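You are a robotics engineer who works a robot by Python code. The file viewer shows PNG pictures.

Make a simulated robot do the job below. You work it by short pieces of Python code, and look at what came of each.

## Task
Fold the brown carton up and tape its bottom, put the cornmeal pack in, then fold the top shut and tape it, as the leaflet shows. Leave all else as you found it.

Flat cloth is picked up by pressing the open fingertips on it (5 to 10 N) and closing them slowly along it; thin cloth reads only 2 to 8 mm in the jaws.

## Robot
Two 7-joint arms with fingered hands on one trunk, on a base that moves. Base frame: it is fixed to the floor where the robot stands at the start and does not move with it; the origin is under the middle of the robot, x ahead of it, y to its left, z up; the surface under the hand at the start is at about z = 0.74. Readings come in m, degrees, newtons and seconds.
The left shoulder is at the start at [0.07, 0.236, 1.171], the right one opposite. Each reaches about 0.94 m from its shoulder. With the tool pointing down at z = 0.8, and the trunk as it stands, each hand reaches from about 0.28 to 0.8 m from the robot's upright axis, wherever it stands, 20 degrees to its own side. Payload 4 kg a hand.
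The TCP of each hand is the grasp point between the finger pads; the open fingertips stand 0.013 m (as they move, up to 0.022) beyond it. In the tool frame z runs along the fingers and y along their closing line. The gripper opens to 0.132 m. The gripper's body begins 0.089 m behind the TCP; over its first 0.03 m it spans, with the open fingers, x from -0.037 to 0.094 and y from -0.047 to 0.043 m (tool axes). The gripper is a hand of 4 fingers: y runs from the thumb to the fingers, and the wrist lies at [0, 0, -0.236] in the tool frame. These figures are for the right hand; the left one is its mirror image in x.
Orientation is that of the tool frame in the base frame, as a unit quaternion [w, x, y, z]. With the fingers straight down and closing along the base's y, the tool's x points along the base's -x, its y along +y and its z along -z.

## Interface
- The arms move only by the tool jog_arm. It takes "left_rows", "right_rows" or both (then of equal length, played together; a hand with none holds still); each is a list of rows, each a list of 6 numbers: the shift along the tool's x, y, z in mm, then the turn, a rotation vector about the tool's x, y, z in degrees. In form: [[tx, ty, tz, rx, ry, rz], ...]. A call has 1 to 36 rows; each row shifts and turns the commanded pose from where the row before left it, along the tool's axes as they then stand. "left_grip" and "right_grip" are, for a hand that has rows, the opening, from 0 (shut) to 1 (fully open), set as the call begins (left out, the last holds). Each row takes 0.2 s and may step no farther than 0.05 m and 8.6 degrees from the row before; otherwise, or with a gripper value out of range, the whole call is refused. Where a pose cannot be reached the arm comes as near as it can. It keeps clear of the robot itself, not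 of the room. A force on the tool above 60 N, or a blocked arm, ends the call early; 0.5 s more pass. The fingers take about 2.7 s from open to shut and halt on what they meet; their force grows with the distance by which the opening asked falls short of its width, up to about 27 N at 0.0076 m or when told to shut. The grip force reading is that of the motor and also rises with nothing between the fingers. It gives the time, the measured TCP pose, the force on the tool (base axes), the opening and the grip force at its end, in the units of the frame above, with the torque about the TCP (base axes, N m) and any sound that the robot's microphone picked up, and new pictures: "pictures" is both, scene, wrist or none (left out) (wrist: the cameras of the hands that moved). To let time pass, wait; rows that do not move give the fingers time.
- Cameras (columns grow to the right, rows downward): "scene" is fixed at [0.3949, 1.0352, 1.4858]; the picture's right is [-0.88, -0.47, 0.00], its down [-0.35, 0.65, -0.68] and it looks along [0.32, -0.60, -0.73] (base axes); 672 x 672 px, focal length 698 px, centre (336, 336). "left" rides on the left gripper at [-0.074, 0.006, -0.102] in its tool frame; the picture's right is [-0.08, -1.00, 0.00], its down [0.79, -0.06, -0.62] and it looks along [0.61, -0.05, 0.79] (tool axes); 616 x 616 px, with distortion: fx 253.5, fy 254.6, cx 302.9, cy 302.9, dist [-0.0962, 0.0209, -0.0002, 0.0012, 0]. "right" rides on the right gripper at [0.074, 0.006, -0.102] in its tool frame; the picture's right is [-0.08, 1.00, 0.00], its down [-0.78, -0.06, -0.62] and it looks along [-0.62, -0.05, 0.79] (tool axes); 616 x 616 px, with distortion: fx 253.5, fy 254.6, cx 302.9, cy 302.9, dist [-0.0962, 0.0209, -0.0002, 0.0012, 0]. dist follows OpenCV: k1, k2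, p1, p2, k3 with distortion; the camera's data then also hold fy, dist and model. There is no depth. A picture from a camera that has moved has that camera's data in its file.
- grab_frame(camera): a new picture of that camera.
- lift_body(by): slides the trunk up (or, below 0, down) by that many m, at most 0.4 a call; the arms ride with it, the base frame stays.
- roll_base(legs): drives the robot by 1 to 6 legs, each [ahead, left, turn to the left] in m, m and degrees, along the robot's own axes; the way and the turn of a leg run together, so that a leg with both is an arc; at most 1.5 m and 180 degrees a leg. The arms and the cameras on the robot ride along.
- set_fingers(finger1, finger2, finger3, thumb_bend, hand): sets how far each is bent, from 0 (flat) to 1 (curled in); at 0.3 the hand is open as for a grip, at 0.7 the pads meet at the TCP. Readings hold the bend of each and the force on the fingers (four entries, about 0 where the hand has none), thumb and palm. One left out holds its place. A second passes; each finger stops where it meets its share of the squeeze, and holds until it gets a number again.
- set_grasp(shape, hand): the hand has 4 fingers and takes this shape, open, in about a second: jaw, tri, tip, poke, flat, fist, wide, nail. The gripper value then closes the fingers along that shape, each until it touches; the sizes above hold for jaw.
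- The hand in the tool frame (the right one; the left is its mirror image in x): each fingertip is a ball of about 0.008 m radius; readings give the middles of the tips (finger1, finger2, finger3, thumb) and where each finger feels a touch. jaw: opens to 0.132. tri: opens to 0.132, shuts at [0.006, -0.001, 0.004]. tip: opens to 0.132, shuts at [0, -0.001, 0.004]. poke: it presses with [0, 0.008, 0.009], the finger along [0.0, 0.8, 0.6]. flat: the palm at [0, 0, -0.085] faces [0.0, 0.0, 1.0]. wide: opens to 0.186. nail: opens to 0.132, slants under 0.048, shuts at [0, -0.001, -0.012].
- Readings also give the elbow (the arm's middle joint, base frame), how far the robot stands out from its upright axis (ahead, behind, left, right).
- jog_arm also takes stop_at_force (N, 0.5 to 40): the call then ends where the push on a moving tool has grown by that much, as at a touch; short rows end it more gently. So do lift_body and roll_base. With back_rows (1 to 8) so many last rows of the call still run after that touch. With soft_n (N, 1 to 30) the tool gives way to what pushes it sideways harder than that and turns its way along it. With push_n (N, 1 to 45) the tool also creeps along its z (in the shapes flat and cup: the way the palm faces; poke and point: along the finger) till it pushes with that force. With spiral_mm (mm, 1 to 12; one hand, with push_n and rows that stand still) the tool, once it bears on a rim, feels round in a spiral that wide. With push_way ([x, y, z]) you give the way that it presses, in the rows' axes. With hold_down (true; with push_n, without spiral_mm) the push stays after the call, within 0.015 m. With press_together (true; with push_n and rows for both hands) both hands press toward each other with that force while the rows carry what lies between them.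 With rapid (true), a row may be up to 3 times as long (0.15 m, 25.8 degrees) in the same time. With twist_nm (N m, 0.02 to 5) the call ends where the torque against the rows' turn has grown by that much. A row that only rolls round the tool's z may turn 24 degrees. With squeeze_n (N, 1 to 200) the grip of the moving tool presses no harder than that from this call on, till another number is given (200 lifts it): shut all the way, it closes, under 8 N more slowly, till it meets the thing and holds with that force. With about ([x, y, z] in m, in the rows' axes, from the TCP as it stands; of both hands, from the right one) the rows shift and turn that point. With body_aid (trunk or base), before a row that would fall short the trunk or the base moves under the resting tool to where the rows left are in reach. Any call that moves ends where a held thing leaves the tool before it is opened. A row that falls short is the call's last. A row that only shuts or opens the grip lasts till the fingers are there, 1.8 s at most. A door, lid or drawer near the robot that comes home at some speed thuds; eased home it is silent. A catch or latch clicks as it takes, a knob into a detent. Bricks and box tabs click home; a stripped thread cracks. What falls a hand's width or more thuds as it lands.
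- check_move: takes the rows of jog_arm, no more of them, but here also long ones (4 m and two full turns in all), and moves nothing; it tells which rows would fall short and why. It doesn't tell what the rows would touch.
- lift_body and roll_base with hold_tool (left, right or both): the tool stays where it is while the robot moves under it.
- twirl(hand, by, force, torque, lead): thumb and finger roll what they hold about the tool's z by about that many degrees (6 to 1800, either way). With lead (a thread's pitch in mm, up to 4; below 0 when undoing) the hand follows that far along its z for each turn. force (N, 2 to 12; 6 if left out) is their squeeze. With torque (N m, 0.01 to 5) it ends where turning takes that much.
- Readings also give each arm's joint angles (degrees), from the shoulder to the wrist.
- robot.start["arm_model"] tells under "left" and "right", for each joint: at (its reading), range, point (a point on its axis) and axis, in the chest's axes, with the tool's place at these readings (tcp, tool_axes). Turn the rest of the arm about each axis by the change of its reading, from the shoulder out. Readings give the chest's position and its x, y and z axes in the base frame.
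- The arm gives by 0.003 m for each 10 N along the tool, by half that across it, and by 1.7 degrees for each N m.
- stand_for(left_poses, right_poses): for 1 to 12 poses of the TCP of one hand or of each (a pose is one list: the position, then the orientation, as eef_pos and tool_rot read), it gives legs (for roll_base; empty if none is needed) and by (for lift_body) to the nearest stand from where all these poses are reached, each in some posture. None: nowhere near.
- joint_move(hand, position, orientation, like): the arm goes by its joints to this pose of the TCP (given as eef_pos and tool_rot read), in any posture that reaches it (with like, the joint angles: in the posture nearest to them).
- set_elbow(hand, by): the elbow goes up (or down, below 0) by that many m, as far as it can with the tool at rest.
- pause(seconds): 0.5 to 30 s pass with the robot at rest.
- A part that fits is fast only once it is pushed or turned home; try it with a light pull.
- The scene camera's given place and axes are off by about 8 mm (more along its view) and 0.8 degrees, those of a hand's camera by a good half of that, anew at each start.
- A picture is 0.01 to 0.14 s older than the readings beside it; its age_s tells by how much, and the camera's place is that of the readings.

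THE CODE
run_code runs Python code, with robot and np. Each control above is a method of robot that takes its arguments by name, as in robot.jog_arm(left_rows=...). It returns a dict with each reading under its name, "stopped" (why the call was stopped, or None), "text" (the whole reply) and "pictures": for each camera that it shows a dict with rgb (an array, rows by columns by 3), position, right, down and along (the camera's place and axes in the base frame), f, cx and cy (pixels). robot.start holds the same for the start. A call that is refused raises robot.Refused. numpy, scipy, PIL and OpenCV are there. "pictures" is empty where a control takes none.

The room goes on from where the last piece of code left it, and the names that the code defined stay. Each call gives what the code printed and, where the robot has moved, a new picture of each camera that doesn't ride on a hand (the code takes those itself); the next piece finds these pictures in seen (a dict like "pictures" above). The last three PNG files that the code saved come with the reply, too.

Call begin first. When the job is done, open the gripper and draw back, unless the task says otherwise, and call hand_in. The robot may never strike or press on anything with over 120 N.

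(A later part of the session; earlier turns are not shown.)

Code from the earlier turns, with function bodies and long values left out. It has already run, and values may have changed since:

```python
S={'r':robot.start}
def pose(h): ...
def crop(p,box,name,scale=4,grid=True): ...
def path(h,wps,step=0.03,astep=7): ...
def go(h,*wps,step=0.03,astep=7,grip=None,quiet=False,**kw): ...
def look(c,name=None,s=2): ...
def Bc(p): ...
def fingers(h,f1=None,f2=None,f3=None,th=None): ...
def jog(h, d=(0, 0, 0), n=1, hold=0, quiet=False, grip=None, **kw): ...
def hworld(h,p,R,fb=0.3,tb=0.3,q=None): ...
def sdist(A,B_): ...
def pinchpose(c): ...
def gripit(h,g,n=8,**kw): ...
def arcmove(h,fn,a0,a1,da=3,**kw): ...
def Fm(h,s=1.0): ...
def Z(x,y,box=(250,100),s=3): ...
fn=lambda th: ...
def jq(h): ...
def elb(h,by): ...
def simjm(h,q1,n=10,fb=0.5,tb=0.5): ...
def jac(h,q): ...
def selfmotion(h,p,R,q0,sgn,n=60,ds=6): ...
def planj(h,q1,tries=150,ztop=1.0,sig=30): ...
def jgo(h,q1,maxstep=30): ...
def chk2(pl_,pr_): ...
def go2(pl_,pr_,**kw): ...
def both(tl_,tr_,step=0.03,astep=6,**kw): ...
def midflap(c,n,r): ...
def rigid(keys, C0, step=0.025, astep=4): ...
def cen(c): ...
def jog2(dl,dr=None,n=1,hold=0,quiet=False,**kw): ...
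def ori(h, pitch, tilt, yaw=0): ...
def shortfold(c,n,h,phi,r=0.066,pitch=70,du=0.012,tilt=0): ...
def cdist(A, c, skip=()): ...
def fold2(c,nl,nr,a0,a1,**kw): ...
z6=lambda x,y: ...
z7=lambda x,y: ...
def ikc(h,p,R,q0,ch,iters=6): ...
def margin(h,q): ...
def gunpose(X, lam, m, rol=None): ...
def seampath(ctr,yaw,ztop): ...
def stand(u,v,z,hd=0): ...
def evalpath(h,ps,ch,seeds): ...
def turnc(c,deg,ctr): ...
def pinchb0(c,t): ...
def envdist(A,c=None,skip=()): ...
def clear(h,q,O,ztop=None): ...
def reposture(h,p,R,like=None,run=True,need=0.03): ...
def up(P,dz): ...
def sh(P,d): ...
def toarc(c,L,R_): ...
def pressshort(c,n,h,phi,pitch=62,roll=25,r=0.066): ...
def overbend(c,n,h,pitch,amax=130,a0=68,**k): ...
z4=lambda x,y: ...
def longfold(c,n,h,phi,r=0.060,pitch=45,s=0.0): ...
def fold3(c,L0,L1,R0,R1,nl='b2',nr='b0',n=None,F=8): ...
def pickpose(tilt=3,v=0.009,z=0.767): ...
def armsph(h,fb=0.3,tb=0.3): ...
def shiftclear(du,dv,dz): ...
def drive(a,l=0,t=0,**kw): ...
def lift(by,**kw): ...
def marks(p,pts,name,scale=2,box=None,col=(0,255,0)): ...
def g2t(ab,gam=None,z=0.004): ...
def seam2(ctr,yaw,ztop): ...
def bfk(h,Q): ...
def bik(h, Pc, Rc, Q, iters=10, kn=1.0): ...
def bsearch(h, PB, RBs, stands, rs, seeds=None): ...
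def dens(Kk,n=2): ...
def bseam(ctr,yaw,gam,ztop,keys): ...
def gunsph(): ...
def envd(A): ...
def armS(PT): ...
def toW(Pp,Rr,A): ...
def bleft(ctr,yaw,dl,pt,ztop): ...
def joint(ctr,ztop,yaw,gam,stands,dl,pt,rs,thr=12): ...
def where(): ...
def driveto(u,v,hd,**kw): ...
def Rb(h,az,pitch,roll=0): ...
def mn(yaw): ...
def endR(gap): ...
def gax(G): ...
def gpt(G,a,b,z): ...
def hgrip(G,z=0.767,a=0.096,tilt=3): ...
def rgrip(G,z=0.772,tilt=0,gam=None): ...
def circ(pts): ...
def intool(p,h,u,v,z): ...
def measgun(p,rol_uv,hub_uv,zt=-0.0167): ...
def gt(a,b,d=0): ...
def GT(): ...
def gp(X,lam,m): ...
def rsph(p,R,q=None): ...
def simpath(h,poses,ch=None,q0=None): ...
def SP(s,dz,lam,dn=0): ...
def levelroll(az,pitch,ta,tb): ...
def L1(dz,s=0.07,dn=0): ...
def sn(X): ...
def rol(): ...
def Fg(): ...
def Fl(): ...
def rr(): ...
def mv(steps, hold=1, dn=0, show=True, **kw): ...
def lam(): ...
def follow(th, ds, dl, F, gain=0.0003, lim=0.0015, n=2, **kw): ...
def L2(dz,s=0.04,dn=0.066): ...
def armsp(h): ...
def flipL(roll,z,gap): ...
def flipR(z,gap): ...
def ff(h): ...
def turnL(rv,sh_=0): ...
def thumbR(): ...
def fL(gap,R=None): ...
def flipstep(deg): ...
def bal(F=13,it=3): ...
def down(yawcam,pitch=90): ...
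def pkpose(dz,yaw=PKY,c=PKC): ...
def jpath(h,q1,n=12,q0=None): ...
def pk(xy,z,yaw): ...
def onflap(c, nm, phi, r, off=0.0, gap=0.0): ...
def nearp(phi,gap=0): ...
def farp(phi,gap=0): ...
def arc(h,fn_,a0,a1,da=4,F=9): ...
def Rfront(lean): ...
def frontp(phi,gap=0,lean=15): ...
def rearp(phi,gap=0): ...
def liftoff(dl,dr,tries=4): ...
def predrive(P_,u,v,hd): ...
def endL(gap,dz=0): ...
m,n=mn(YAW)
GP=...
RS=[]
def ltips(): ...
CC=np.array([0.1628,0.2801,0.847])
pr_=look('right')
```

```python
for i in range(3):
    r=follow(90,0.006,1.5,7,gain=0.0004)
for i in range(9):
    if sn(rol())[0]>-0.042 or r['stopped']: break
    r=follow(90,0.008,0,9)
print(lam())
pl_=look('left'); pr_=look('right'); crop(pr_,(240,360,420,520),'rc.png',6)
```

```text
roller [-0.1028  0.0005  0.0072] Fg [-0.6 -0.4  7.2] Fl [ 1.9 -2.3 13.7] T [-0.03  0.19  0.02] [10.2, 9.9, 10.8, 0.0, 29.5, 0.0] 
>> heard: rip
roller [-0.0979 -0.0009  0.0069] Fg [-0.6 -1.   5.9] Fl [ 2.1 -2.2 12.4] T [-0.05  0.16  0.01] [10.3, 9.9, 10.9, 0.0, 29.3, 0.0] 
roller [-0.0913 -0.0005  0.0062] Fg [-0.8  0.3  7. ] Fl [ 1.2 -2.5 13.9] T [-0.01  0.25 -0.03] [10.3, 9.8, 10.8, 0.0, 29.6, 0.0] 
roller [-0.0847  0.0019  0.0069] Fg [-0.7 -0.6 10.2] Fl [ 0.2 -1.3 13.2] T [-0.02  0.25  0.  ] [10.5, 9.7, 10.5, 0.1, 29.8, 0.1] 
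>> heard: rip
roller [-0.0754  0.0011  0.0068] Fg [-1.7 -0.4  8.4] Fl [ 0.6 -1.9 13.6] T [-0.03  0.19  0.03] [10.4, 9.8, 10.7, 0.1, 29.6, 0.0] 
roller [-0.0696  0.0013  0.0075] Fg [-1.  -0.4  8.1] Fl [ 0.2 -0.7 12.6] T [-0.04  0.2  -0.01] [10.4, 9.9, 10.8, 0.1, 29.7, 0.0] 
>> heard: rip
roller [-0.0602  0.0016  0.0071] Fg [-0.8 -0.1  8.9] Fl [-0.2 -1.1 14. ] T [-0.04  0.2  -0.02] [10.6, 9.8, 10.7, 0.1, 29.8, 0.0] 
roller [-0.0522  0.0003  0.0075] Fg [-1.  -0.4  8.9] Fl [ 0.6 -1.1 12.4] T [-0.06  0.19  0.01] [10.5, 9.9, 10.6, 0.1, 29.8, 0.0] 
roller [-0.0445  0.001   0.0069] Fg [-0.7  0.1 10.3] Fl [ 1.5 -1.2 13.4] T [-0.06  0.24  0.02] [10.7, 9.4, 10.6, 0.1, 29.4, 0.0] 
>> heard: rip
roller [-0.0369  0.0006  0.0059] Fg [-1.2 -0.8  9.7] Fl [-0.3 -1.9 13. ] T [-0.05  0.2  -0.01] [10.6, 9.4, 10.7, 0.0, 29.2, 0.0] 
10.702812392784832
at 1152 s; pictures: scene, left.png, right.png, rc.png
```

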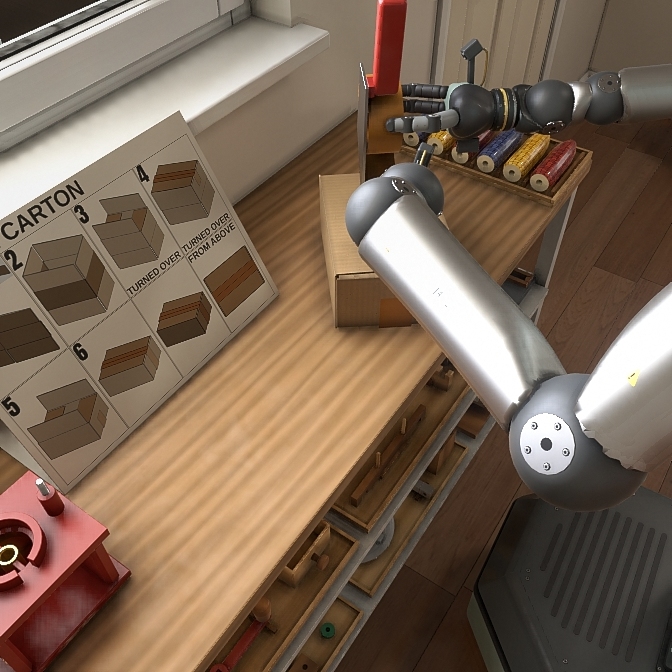

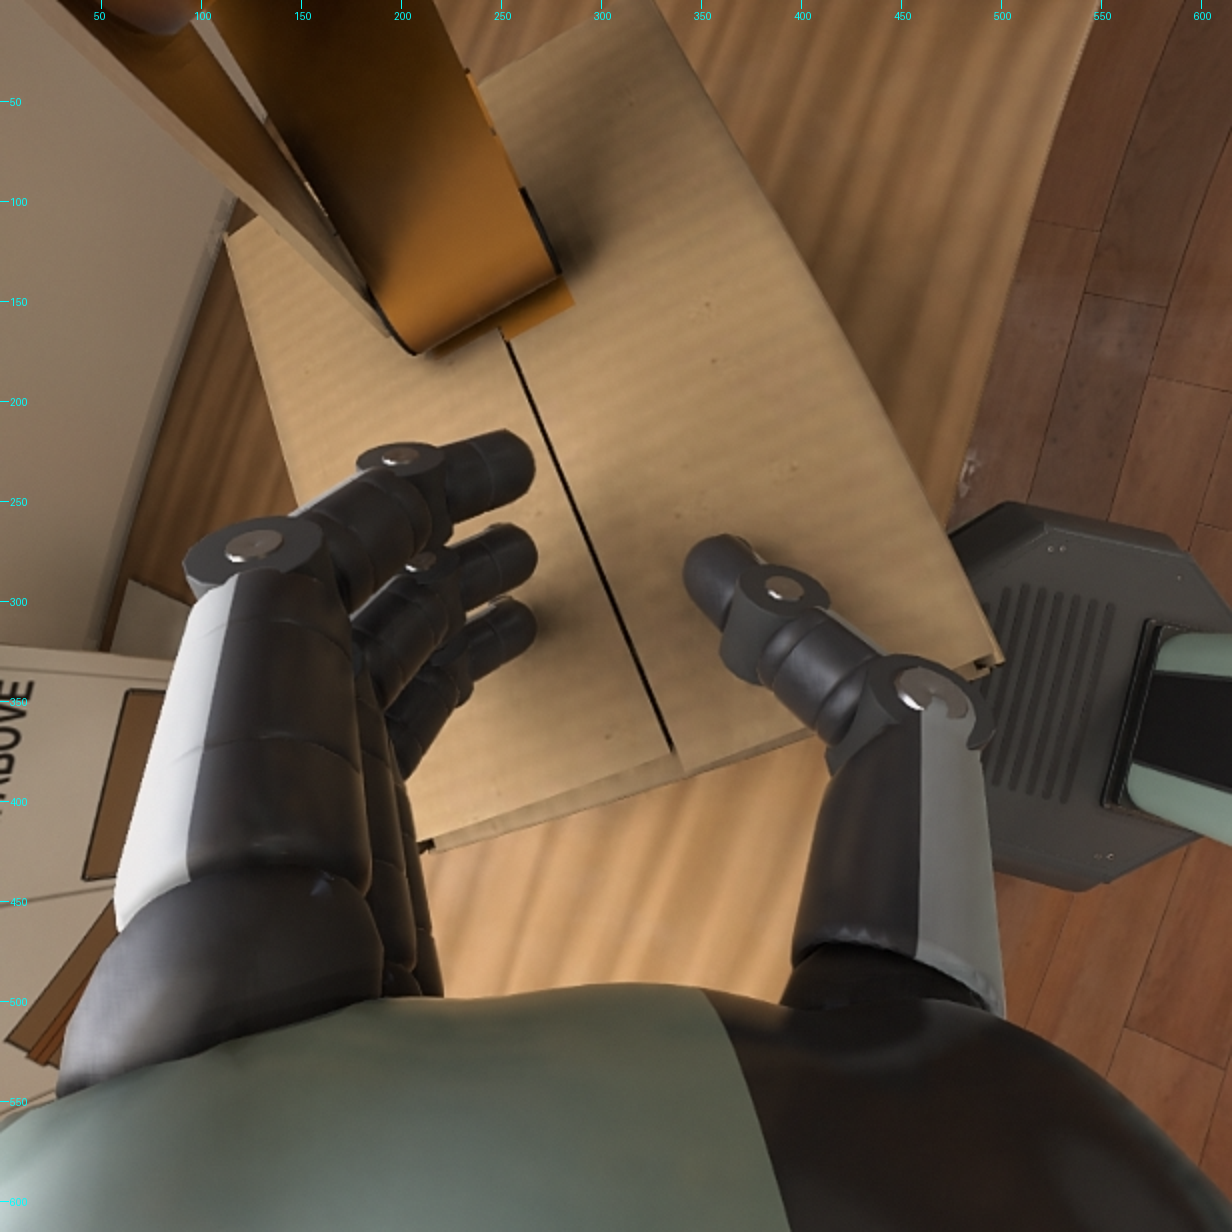

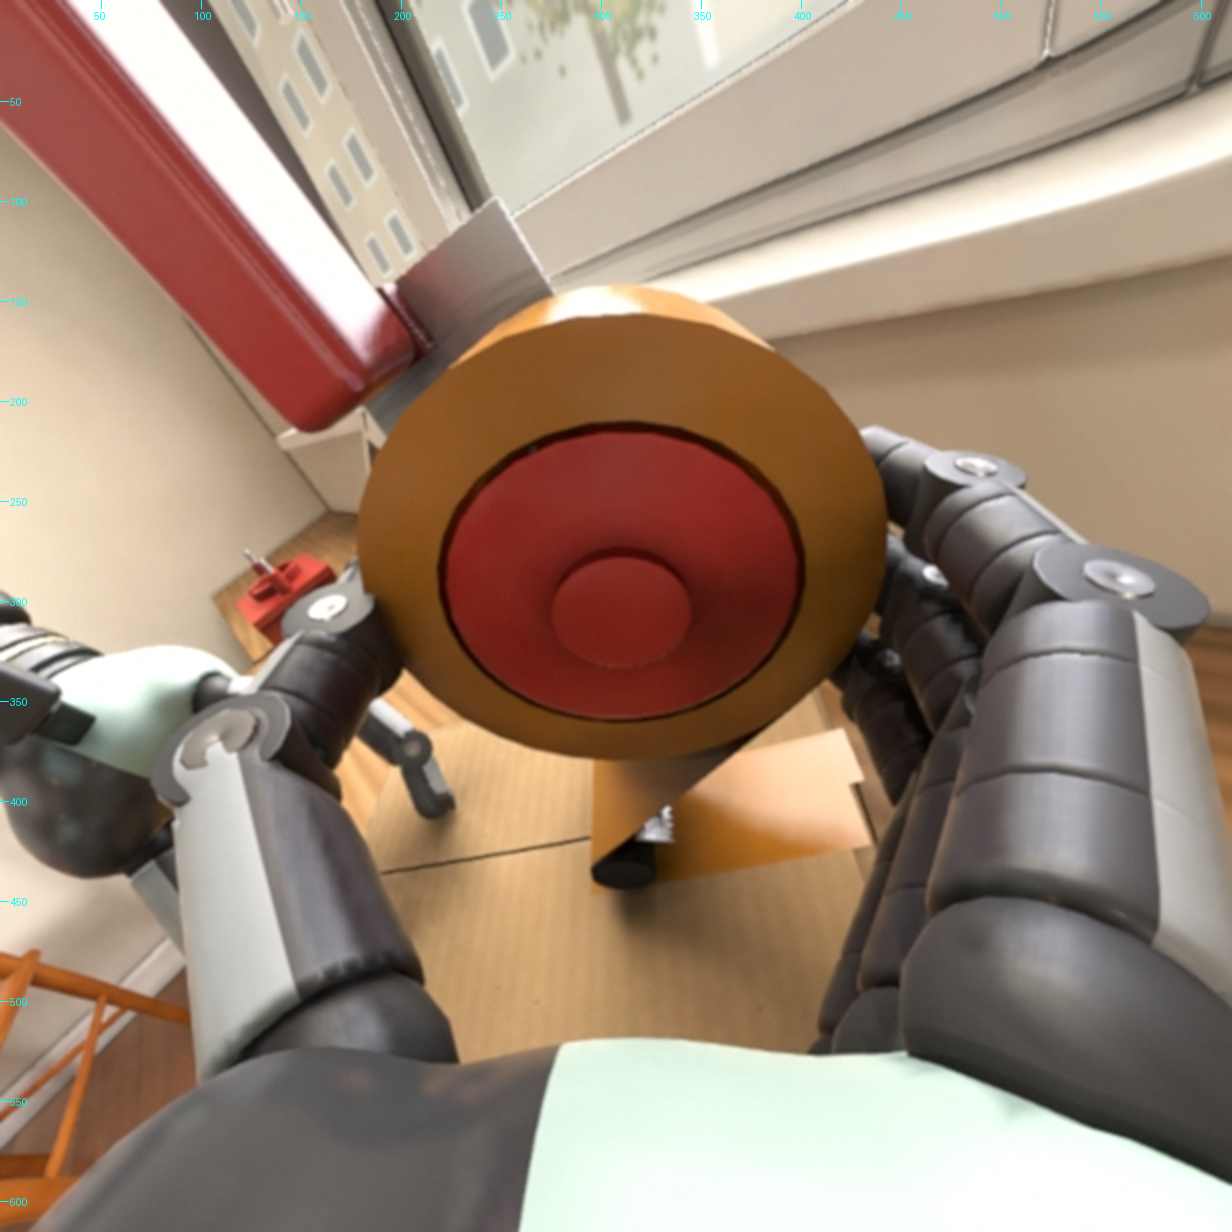

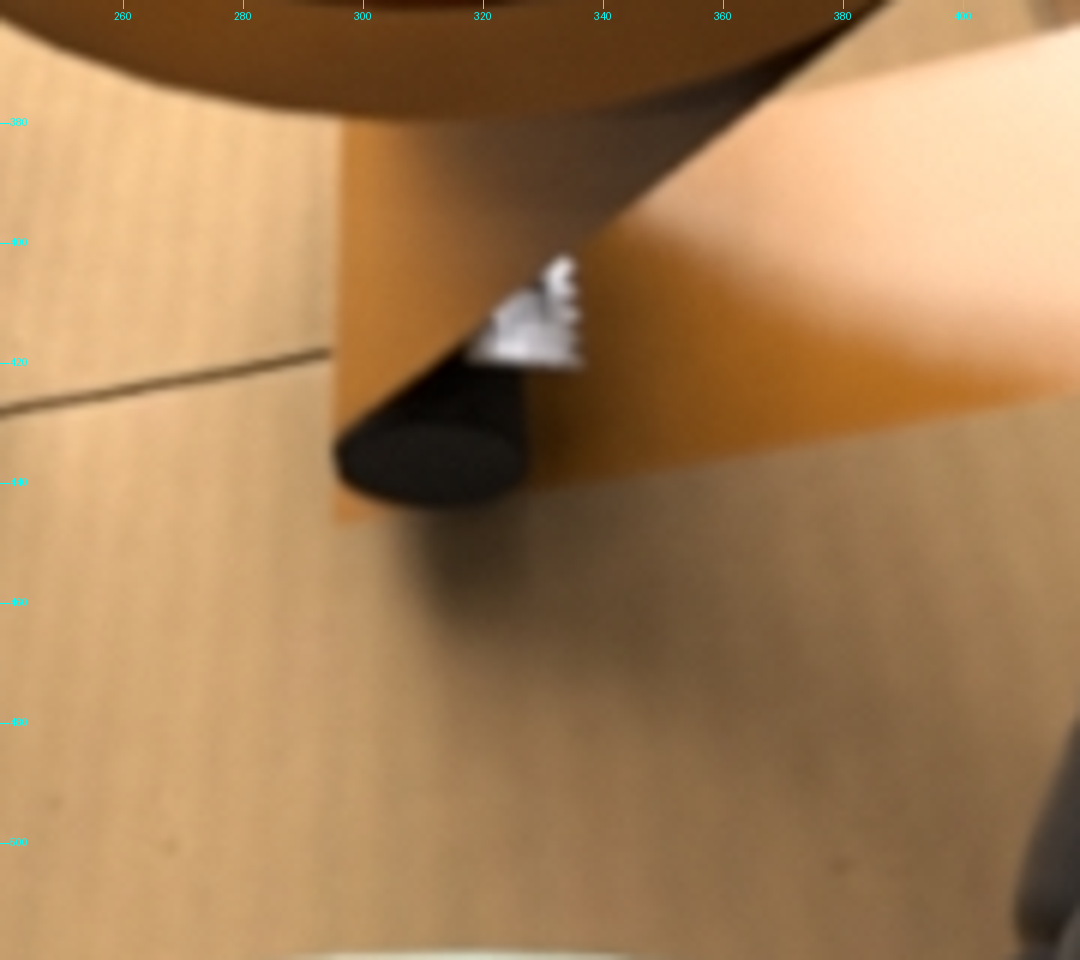

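```python
t=sh(pose('left'),np.array([0,0,0.04])+m*0.02)
for i in range(4):
    go('left',t,step=0.008,quiet=True); rr()
    if not S['r']['stopped']: break
if Fg()[2]<7: follow(90,0,0,9,gain=0.0004)
fingers('left',0.7,0.7,0.7,0.3)
T=np.array(S['r']['left_fingertips']); print(T, S['r']['left_bend'])
TH3=T[3].copy()
P=L2(0.03); poses=path('left',[P],0.015,4); qs=simpath('left',poses); B=rsph(*pose('right'),jq('right'))
for (p,R),(q,mg) in zip(poses,qs):
    A=hworld('left',p,R,0.7,0.3,q); print(envdist(A),sdist(A,B),round(float((A[:,2]-A[:,3]).min()-CC[2]),3))
pl_=look('left')
```

```text
off by 0.0079 0.6
roller [-0.0371  0.001   0.0058] Fg [-0.2 -0.6  9. ] Fl [-0.7 -0.2  0.6] T [ 0.01  0.25 -0.02] [10.5, 9.5, 10.4, 0.0, 29.6, 0.0] 
[[-0.0232  0.0088  0.0051]
 [-0.0003  0.0091  0.0043]
 [ 0.0236  0.0077  0.0049]
 [-0.0006 -0.0578  0.007 ]] [0.7, 0.7, 0.7, 0.53]
(0.13, 'bench', 27) (0.078, 2, 61) 0.023
(0.131, 'bench', 27) (0.075, 0, 61) 0.024
(0.13, 'bench', 18) (0.073, 0, 61) 0.023
(0.129, 'bench', 18) (0.073, 0, 65) 0.022
(0.128, 'bench', 18) (0.073, 0, 65) 0.021
(0.12, 'leaflet', 21) (0.075, 0, 65) 0.02
(0.108, 'leaflet', 21) (0.079, 0, 65) 0.019
(0.096, 'leaflet', 21) (0.079, 27, 63) 0.017
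(0.084, 'leaflet', 21) (0.074, 27, 63) 0.016
(0.072, 'leaflet', 21) (0.071, 27, 63) 0.015
at 1156 s; pictures: scene, left.png
```

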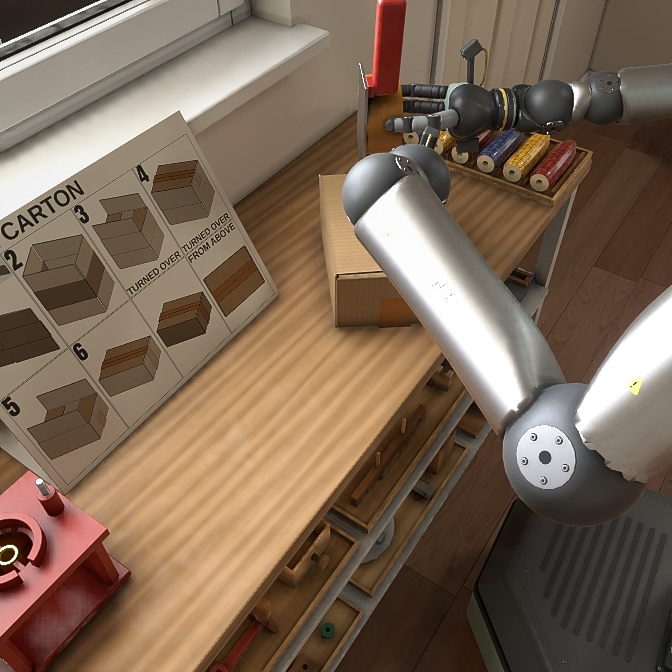

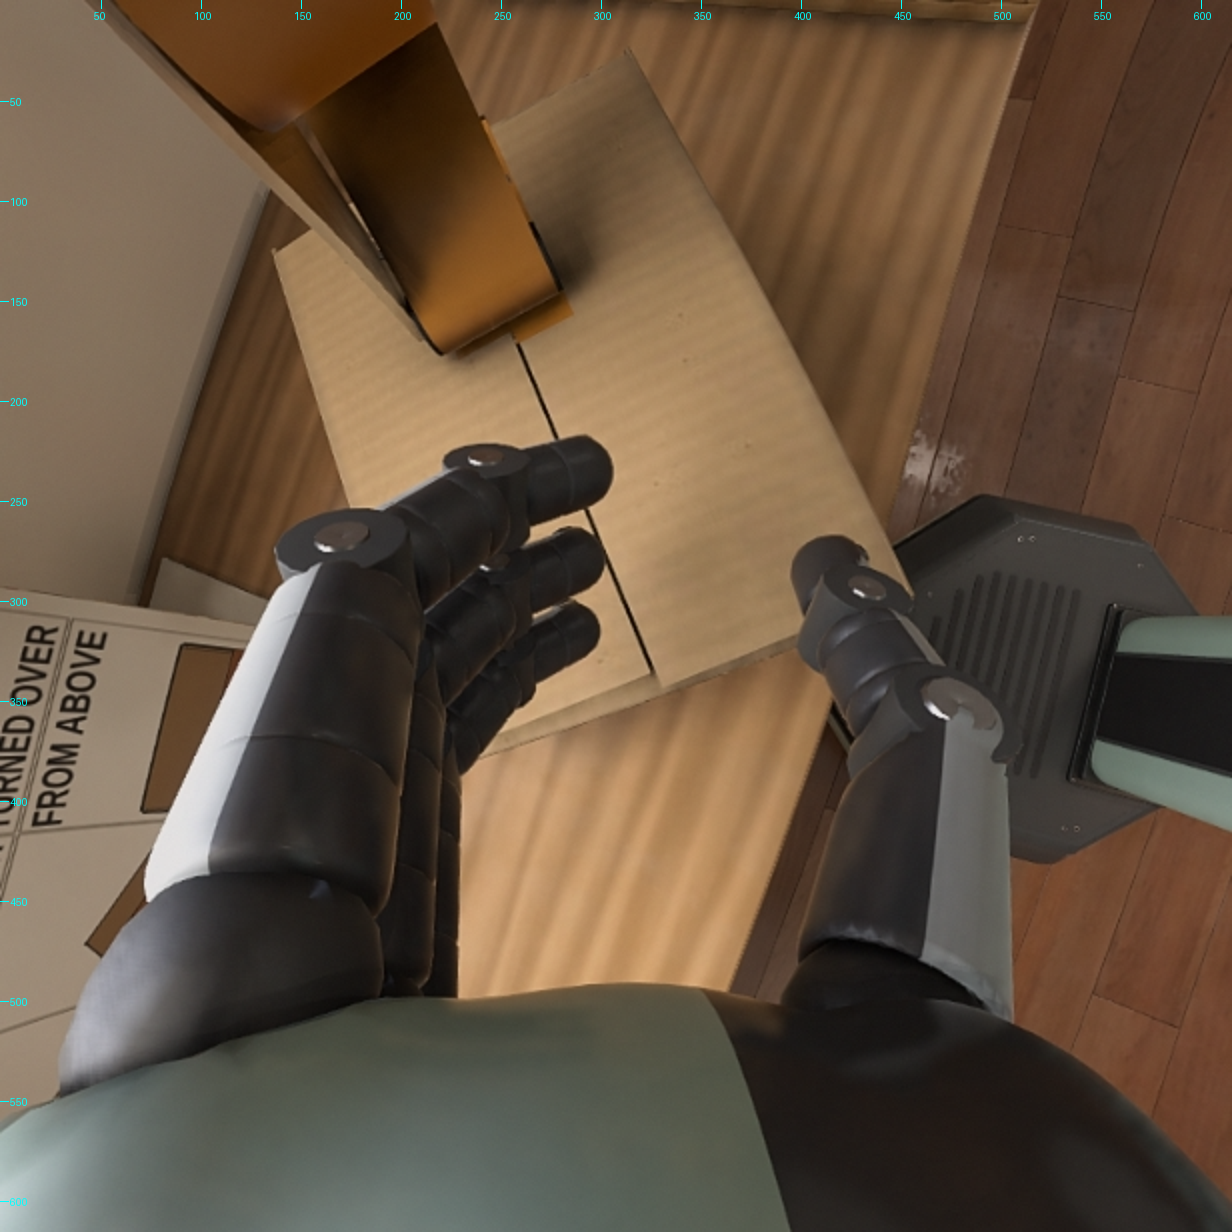

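```python
Fm('left',1.0); T=np.array(S['r']['left_fingertips']); print(T, S['r']['left_bend'])
if T[3][1]>-0.07:
    fingers('left',th=0.3); Fm('left',0.6); T=np.array(S['r']['left_fingertips']); print(T, S['r']['left_bend'])
TH3=T[3].copy()
P=L2(0.025); poses=path('left',[P],0.015,4); qs=simpath('left',poses); B=rsph(*pose('right'),jq('right'))
ok=True
for (p,R),(q,mg) in zip(poses,qs):
    A=hworld('left',p,R,0.7,0.3,q); e=envdist(A); d=sdist(A,B); print(e,d,round(float((A[:,2]-A[:,3]).min()-CC[2]),3)); ok&=e[0]>0.025 and d[0]>0.03
if ok and TH3[1]<-0.07:
    go('left',P,step=0.015,astep=4); rr()
    p,R=pose('left'); print(sn(Bc(p+R@TH3)))
pl_=look('left')
```

```text
[[-0.0234  0.0083  0.0058]
 [-0.0003  0.0091  0.0043]
 [ 0.0236  0.0077  0.0049]
 [ 0.0007 -0.0782  0.0036]] [0.7, 0.7, 0.7, 0.31]
(0.13, 'bench', 27) (0.078, 2, 61) 0.023
(0.13, 'bench', 27) (0.075, 0, 61) 0.023
(0.129, 'bench', 18) (0.073, 0, 61) 0.022
(0.127, 'bench', 18) (0.072, 0, 65) 0.02
(0.126, 'bench', 18) (0.073, 0, 65) 0.019
(0.115, 'leaflet', 21) (0.075, 0, 65) 0.017
(0.102, 'leaflet', 21) (0.08, 0, 65) 0.015
(0.089, 'leaflet', 21) (0.078, 27, 63) 0.013
(0.076, 'leaflet', 21) (0.074, 27, 63) 0.012
(0.064, 'leaflet', 21) (0.072, 27, 63) 0.01
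(0.051, 'leaflet', 21) (0.072, 27, 63) 0.009
left B [0.2551 0.388  0.8846] z [ 0.31 -0.62 -0.72] y [0.89 0.45 0.  ] F [-0.   0.1  0.2] w 0.0743 gf 0.1 ff [0.0, 0.0, 0.1, 0.0, 0.1, 0.1]
roller [-0.0369  0.001   0.0057] Fg [-0.7 -0.7  8.7] Fl [0.1 0.1 0.2] T [-0.03  0.27 -0.03] [10.4, 9.4, 10.6, 0.0, 29.6, 0.0] 
[0.0387 0.0639 0.0345]
at 1159 s; pictures: scene, left.png
```

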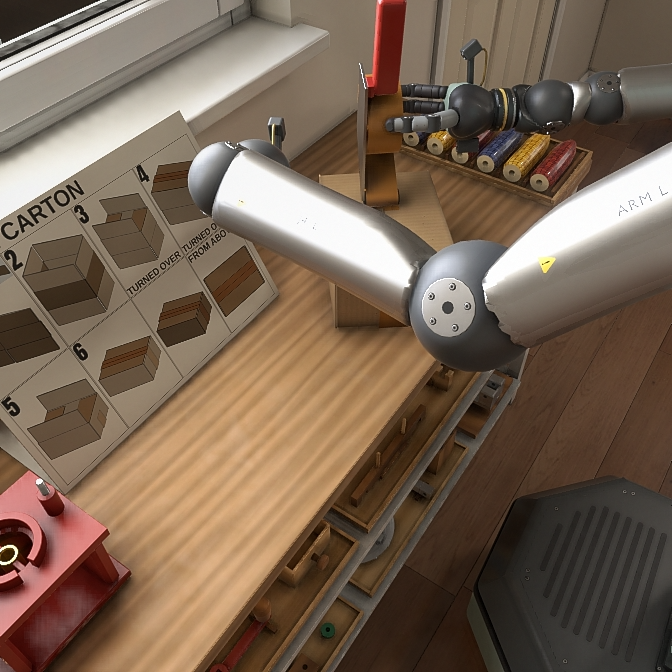

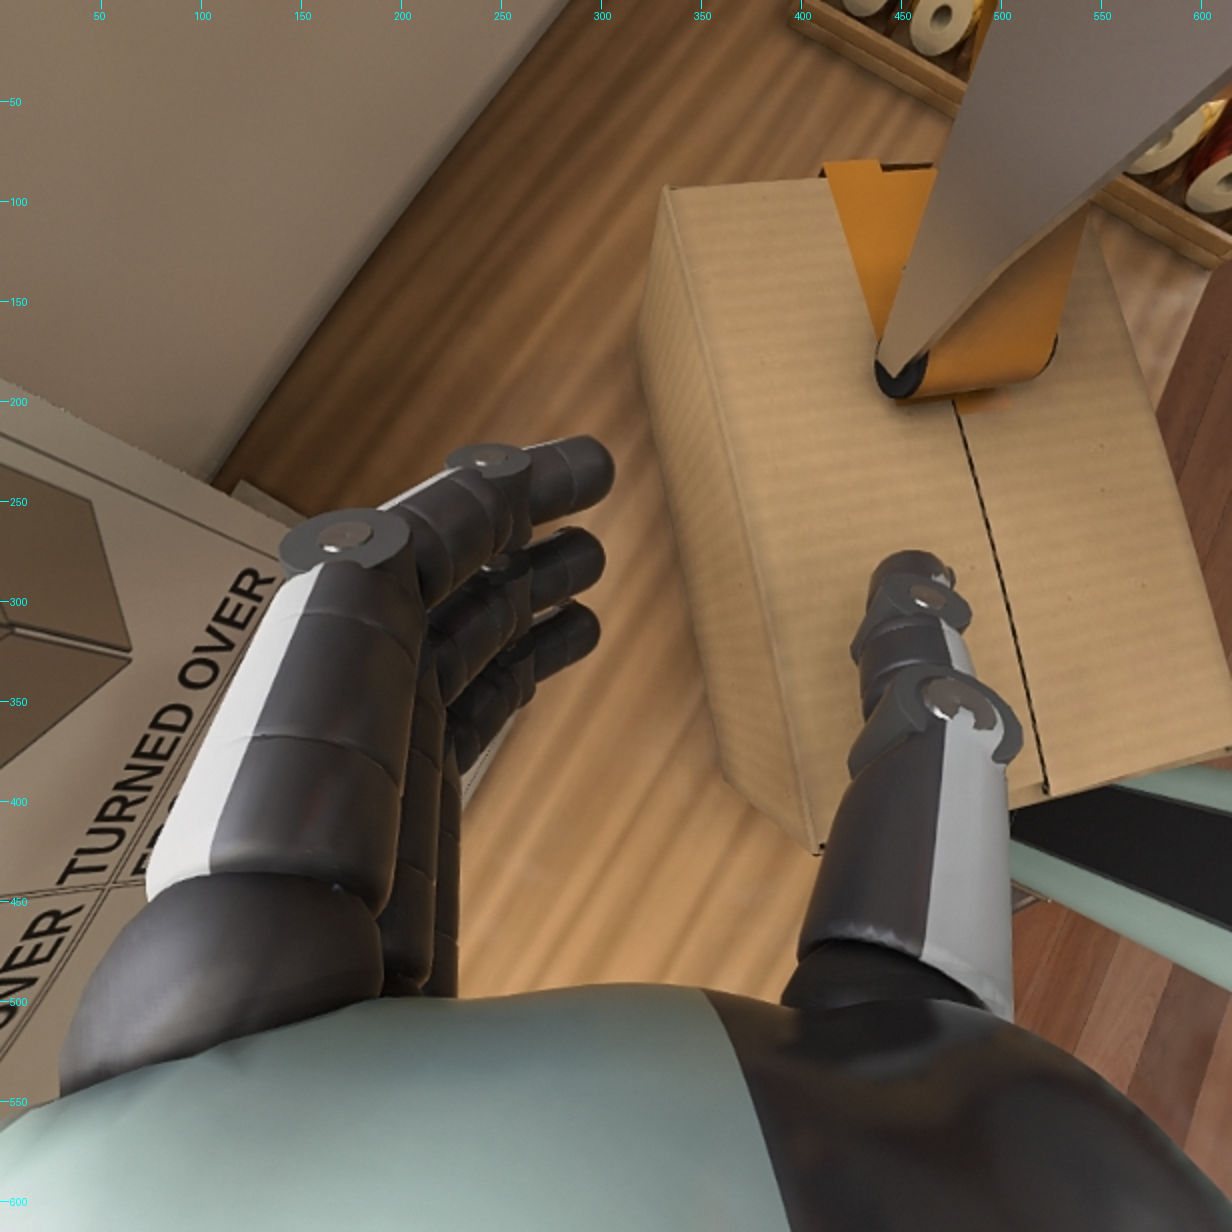

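```python
jog('left',n*0.002+np.array([0,0,-0.019]),n=3,hold=1,quiet=True)
for i in range(10):
    p,R=pose('left'); print(sn(Bc(p+R@np.array(S['r']['left_fingertips'][3]))),Fl(),ff('left'))
    if ff('left')[4]>12.5: break
    jog('left',(0,0,-0.003 if ff('left')[4]<1 else -0.002),n=1,hold=1,quiet=True)
rr()
A=np.vstack([hworld('left',*pose('left'),0.7,0.3,jq('left')),armsp('left')]); print(len(A),envdist(A),Bc(S['r']['left_elbow']))
for k,B in zip(GP,RS): print(k,sdist(A,B))
pl_=look('left')
```

```text
[0.0391 0.0667 0.0134] [ 0.7  0.1 -0.7] [0.  0.  0.  0.1 0.  0.1]
[0.0403 0.0658 0.0112] [-0.4  0.2  0.7] [0.  0.1 0.  0.  0.  0.1]
[0.0393 0.0665 0.0085] [-0.5  0.7  0.5] [0.1 0.  0.  0.  0.  0. ]
[0.0392 0.0651 0.0073] [-0.1  0.1  0.8] [0.  0.  0.1 0.1 0.1 0. ]
[0.0431 0.0586 0.007 ] [-0.1  0.7 -0.1] [0.  0.  0.1 0.1 0.1 0. ]
[0.0416 0.0627 0.0046] [ 3.1 -3.   6.8] [0.  0.1 0.  0.1 6.1 0.1]
[0.0412 0.0627 0.0058] [ 1.7 -3.6  9.2] [0.  0.  0.  0.1 8.5 0. ]
[0.0407 0.0623 0.0048] [ 1.9 -3.2 10.9] [ 0.   0.1  0.1  0.  11.1  0. ]
[0.0413 0.0642 0.004 ] [ 2.2 -3.  12.7] [ 0.   0.   0.   0.1 12.5  0. ]
[0.041  0.0641 0.004 ] [ 1.5 -2.2 14.7] [ 0.1  0.1  0.1  0.  14.1  0. ]
roller [-0.0354  0.0011  0.0061] Fg [-1.1  0.9  7.4] Fl [ 1.5 -2.2 14.7] T [-0.02  0.24 -0.01] [11.0, 9.1, 10.5, 0.2, 29.6, 0.1] 
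60 (0.035, 'leaflet', 21) [-0.1152  0.6236  1.1135]
(-0.04, 0.012, 12) (0.075, 27, 63)
(0, 0.012, 25) (0.044, 27, 63)
(0.04, 0.012, 40) (0.03, 27, 63)
(0.08, 0.012, 52) (0.04, 30, 63)
(0.102, 0.012, 60) (0.042, 54, 56)
(0.125, 0.011, 75) (0.071, 32, 63)
(0.136, 0, 93) (0.083, 32, 63)
(0.136, -0.03, 98) (0.091, 30, 63)
(0.136, -0.058, 100) (0.102, 30, 63)
(0.136, -0.058, 70) (0.096, 29, 63)
(0.136, -0.058, 40) (0.062, 54, 56)
(0.165, -0.058, 65) (0.102, 55, 56)
(0.165, 0.05, 65) (0.003, 49, 56)
at 1166 s; pictures: scene, left.png
```

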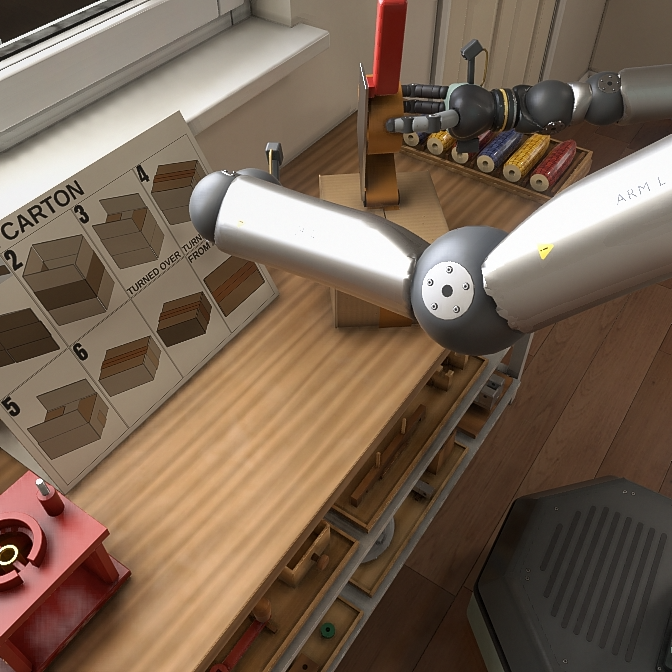

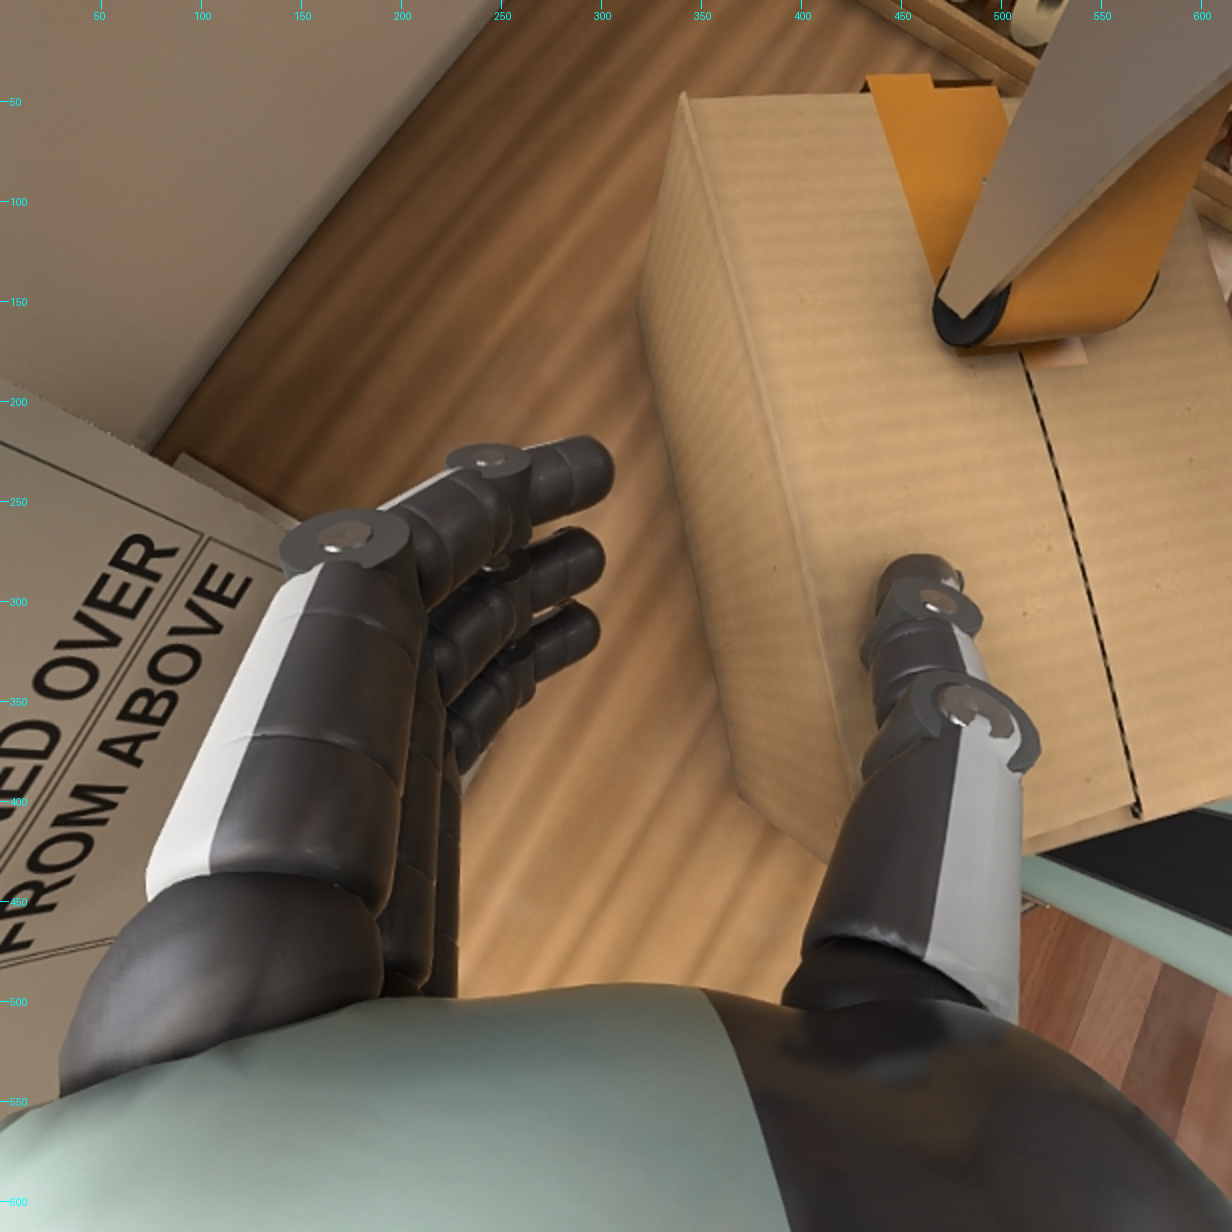

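```python
print(GT().round(3))
A=np.vstack([hworld('left',*pose('left'),0.7,0.3,jq('left')),armsp('left')])
for s in (0.0,0.02,0.04,0.06,0.08,0.102,0.115,0.13):
    print(s,[ (l,sdist(A,rsph(*SP(s,0.007,l)))[0]) for l in (25,35,45,52,60,68,76,84)])
for l in (100,90,80,70,60,50,43,35): print(l,sdist(A,rsph(*SP(0.136,-0.055,l))))
```

```text
[[ 0.042 -0.052  0.014  0.017]
 [ 0.062 -0.063  0.014  0.017]
 [ 0.082 -0.074  0.014  0.017]
 [ 0.102 -0.085  0.014  0.017]
 [ 0.122 -0.096  0.014  0.017]
 [ 0.142 -0.108  0.014  0.017]
 [ 0.029 -0.017  0.012  0.031]
 [ 0.028  0.015  0.012  0.031]
 [ 0.     0.03   0.012  0.031]
 [-0.027  0.014  0.012  0.031]
 [-0.027 -0.018  0.012  0.031]
 [ 0.002 -0.034  0.012  0.031]
 [-0.106  0.     0.02   0.022]
 [-0.106  0.    -0.003  0.022]
 [-0.069 -0.003  0.02   0.022]]
0.0 [(25, 0.043), (35, 0.041), (45, 0.04), (52, 0.039), (60, 0.038), (68, 0.037), (76, 0.036), (84, 0.035)]
0.02 [(25, 0.033), (35, 0.032), (45, 0.031), (52, 0.031), (60, 0.03), (68, 0.03), (76, 0.029), (84, 0.028)]
0.04 [(25, 0.028), (35, 0.028), (45, 0.028), (52, 0.028), (60, 0.028), (68, 0.028), (76, 0.028), (84, 0.028)]
0.06 [(25, 0.03), (35, 0.031), (45, 0.032), (52, 0.032), (60, 0.033), (68, 0.033), (76, 0.034), (84, 0.034)]
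0.08 [(25, 0.037), (35, 0.038), (45, 0.039), (52, 0.039), (60, 0.04), (68, 0.041), (76, 0.042), (84, 0.043)]
0.102 [(25, 0.048), (35, 0.049), (45, 0.051), (52, 0.042), (60, 0.045), (68, 0.054), (76, 0.055), (84, 0.057)]
0.115 [(25, 0.056), (35, 0.058), (45, 0.044), (52, 0.035), (60, 0.04), (68, 0.058), (76, 0.064), (84, 0.066)]
0.13 [(25, 0.066), (35, 0.063), (45, 0.035), (52, 0.028), (60, 0.033), (68, 0.054), (76, 0.075), (84, 0.076)]
100 (0.1, 30, 56)
90 (0.098, 30, 56)
80 (0.096, 30, 56)
70 (0.094, 30, 56)
60 (0.084, 55, 49)
50 (0.061, 54, 49)
43 (0.058, 54, 49)
35 (0.065, 33, 52)
at 1166 s; pictures: none, as the robot has not moved
```

```python
for i in range(19):
    s_=sn(rol())[0]
    if s_>0.098: break
    dl=float(np.clip(62-lam(),0,3.2))
    r=follow(90,min(0.008,0.102-s_),dl,9)
    if r['stopped'] or abs(Fg()[1])>4 or abs(Fg()[0])>5 or Fg()[2]>16: print('halt'); break
print(lam(),jq('right'))
pl_=look('left'); pr_=look('right')
```

```text
roller [-0.0283  0.0027  0.0061] Fg [-0.5 -0.3  8.5] Fl [ 1.5 -2.1 13.1] T [-0.04  0.18  0.  ] [11.3, 9.1, 10.4, 0.0, 29.6, 0.0] 
>> heard: rip
roller [-0.0211  0.0021  0.0066] Fg [-0.7 -0.1  9.6] Fl [ 1.7 -2.3 14.4] T [-0.07  0.14 -0.01] [11.4, 9.1, 10.5, 0.1, 29.5, 0.1] 
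roller [-0.0119  0.0009  0.0068] Fg [-0.2 -0.3  9.5] Fl [ 2.3 -1.4 14.2] T [-0.05  0.09 -0.01] [11.5, 9.2, 10.5, 0.0, 29.4, 0.0] 
roller [-0.0042  0.0002  0.0071] Fg [-1.4  0.   9.6] Fl [ 2.  -1.3 13.7] T [-0.05 -0.01 -0.03] [11.8, 9.1, 10.6, 0.1, 29.1, 0.0] 
>> heard: rip
roller [0.0026 0.0012 0.0068] Fg [ 0.5 -0.2  8.3] Fl [ 1.  -2.2 13.7] T [-0.05  0.02 -0.01] [11.5, 9.2, 10.6, 0.0, 29.5, 0.0] 
roller [0.0109 0.0026 0.0069] Fg [-0.9  0.2  9.3] Fl [ 1.4 -2.2 13.9] T [-0.05 -0.19  0.  ] [12.0, 9.6, 10.4, 0.0, 28.9, 0.1] 
>> heard: rip
roller [0.0185 0.0015 0.0059] Fg [-1.6 -0.6  9.8] Fl [ 1.6 -1.3 13.3] T [-0.11 -0.23  0.03] [12.0, 9.5, 10.5, 0.0, 28.8, 0.0] 
roller [0.0258 0.0021 0.0073] Fg [-0.4 -0.1  8.5] Fl [ 1.1 -2.3 14.1] T [-0.1  -0.28  0.  ] [12.1, 9.6, 10.5, 0.0, 28.6, 0.0] 
roller [0.0349 0.0015 0.0068] Fg [ 0.3 -0.6  6.9] Fl [ 1.1 -1.9 14. ] T [-0.07 -0.17  0.01] [11.8, 9.4, 10.5, 0.1, 29.0, 0.0] 
>> heard: rip
roller [0.0421 0.0005 0.0083] Fg [-0.1 -0.2  9.2] Fl [ 0.8 -1.5 14. ] T [-0.08 -0.36 -0.01] [12.0, 9.7, 10.5, 0.0, 28.6, 0.0] 
roller [0.051  0.0003 0.0068] Fg [-0.3  0.1  7.1] Fl [ 0.8 -2.  13.7] T [-0.05 -0.39  0.03] [12.1, 9.6, 10.5, 0.0, 28.7, 0.0] 
>> heard: rip
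roller [0.0585 0.0005 0.0075] Fg [-0.4  0.3 10.2] Fl [ 0.1 -1.7 13.4] T [-0.07 -0.56 -0.02] [12.7, 9.9, 10.4, 0.0, 28.1, 0.0] 
roller [0.0655 0.0012 0.0077] Fg [-0.4 -0.1  8.6] Fl [ 1.  -2.  13.7] T [-0.05 -0.52  0.03] [12.3, 10.0, 10.4, 0.0, 28.3, 0.0] 
roller [0.0737 0.0015 0.0076] Fg [ 0.  -0.4  8.1] Fl [ 0.1 -2.3 13.7] T [-0.06 -0.5  -0.01] [12.2, 9.9, 10.3, 0.1, 28.3, 0.1] 
>> heard: rip
roller [ 0.0815 -0.0008  0.0075] Fg [-0.2 -0.4  8. ] Fl [ 0.7 -2.5 14.1] T [-0.09 -0.59  0.03] [12.4, 9.8, 10.3, 0.0, 28.4, 0.0] 
roller [0.0905 0.0012 0.0075] Fg [-1.5  0.2  8.3] Fl [ 0.7 -1.4 14. ] T [-0.11 -0.61 -0.01] [12.4, 9.9, 10.3, 0.0, 28.5, 0.1] 
>> heard: rip
roller [ 0.0981 -0.      0.0074] Fg [-0.5 -0.3  7.9] Fl [ 1.  -2.8 13.6] T [-0.07 -0.63  0.03] [12.7, 10.1, 10.3, 0.1, 28.1, 0.1] 
62.182076611340655 [ -7.3  18.3 -52.  105.3  17.    2.4  62.8]
at 1179 s; pictures: scene, left.png, right.png
```

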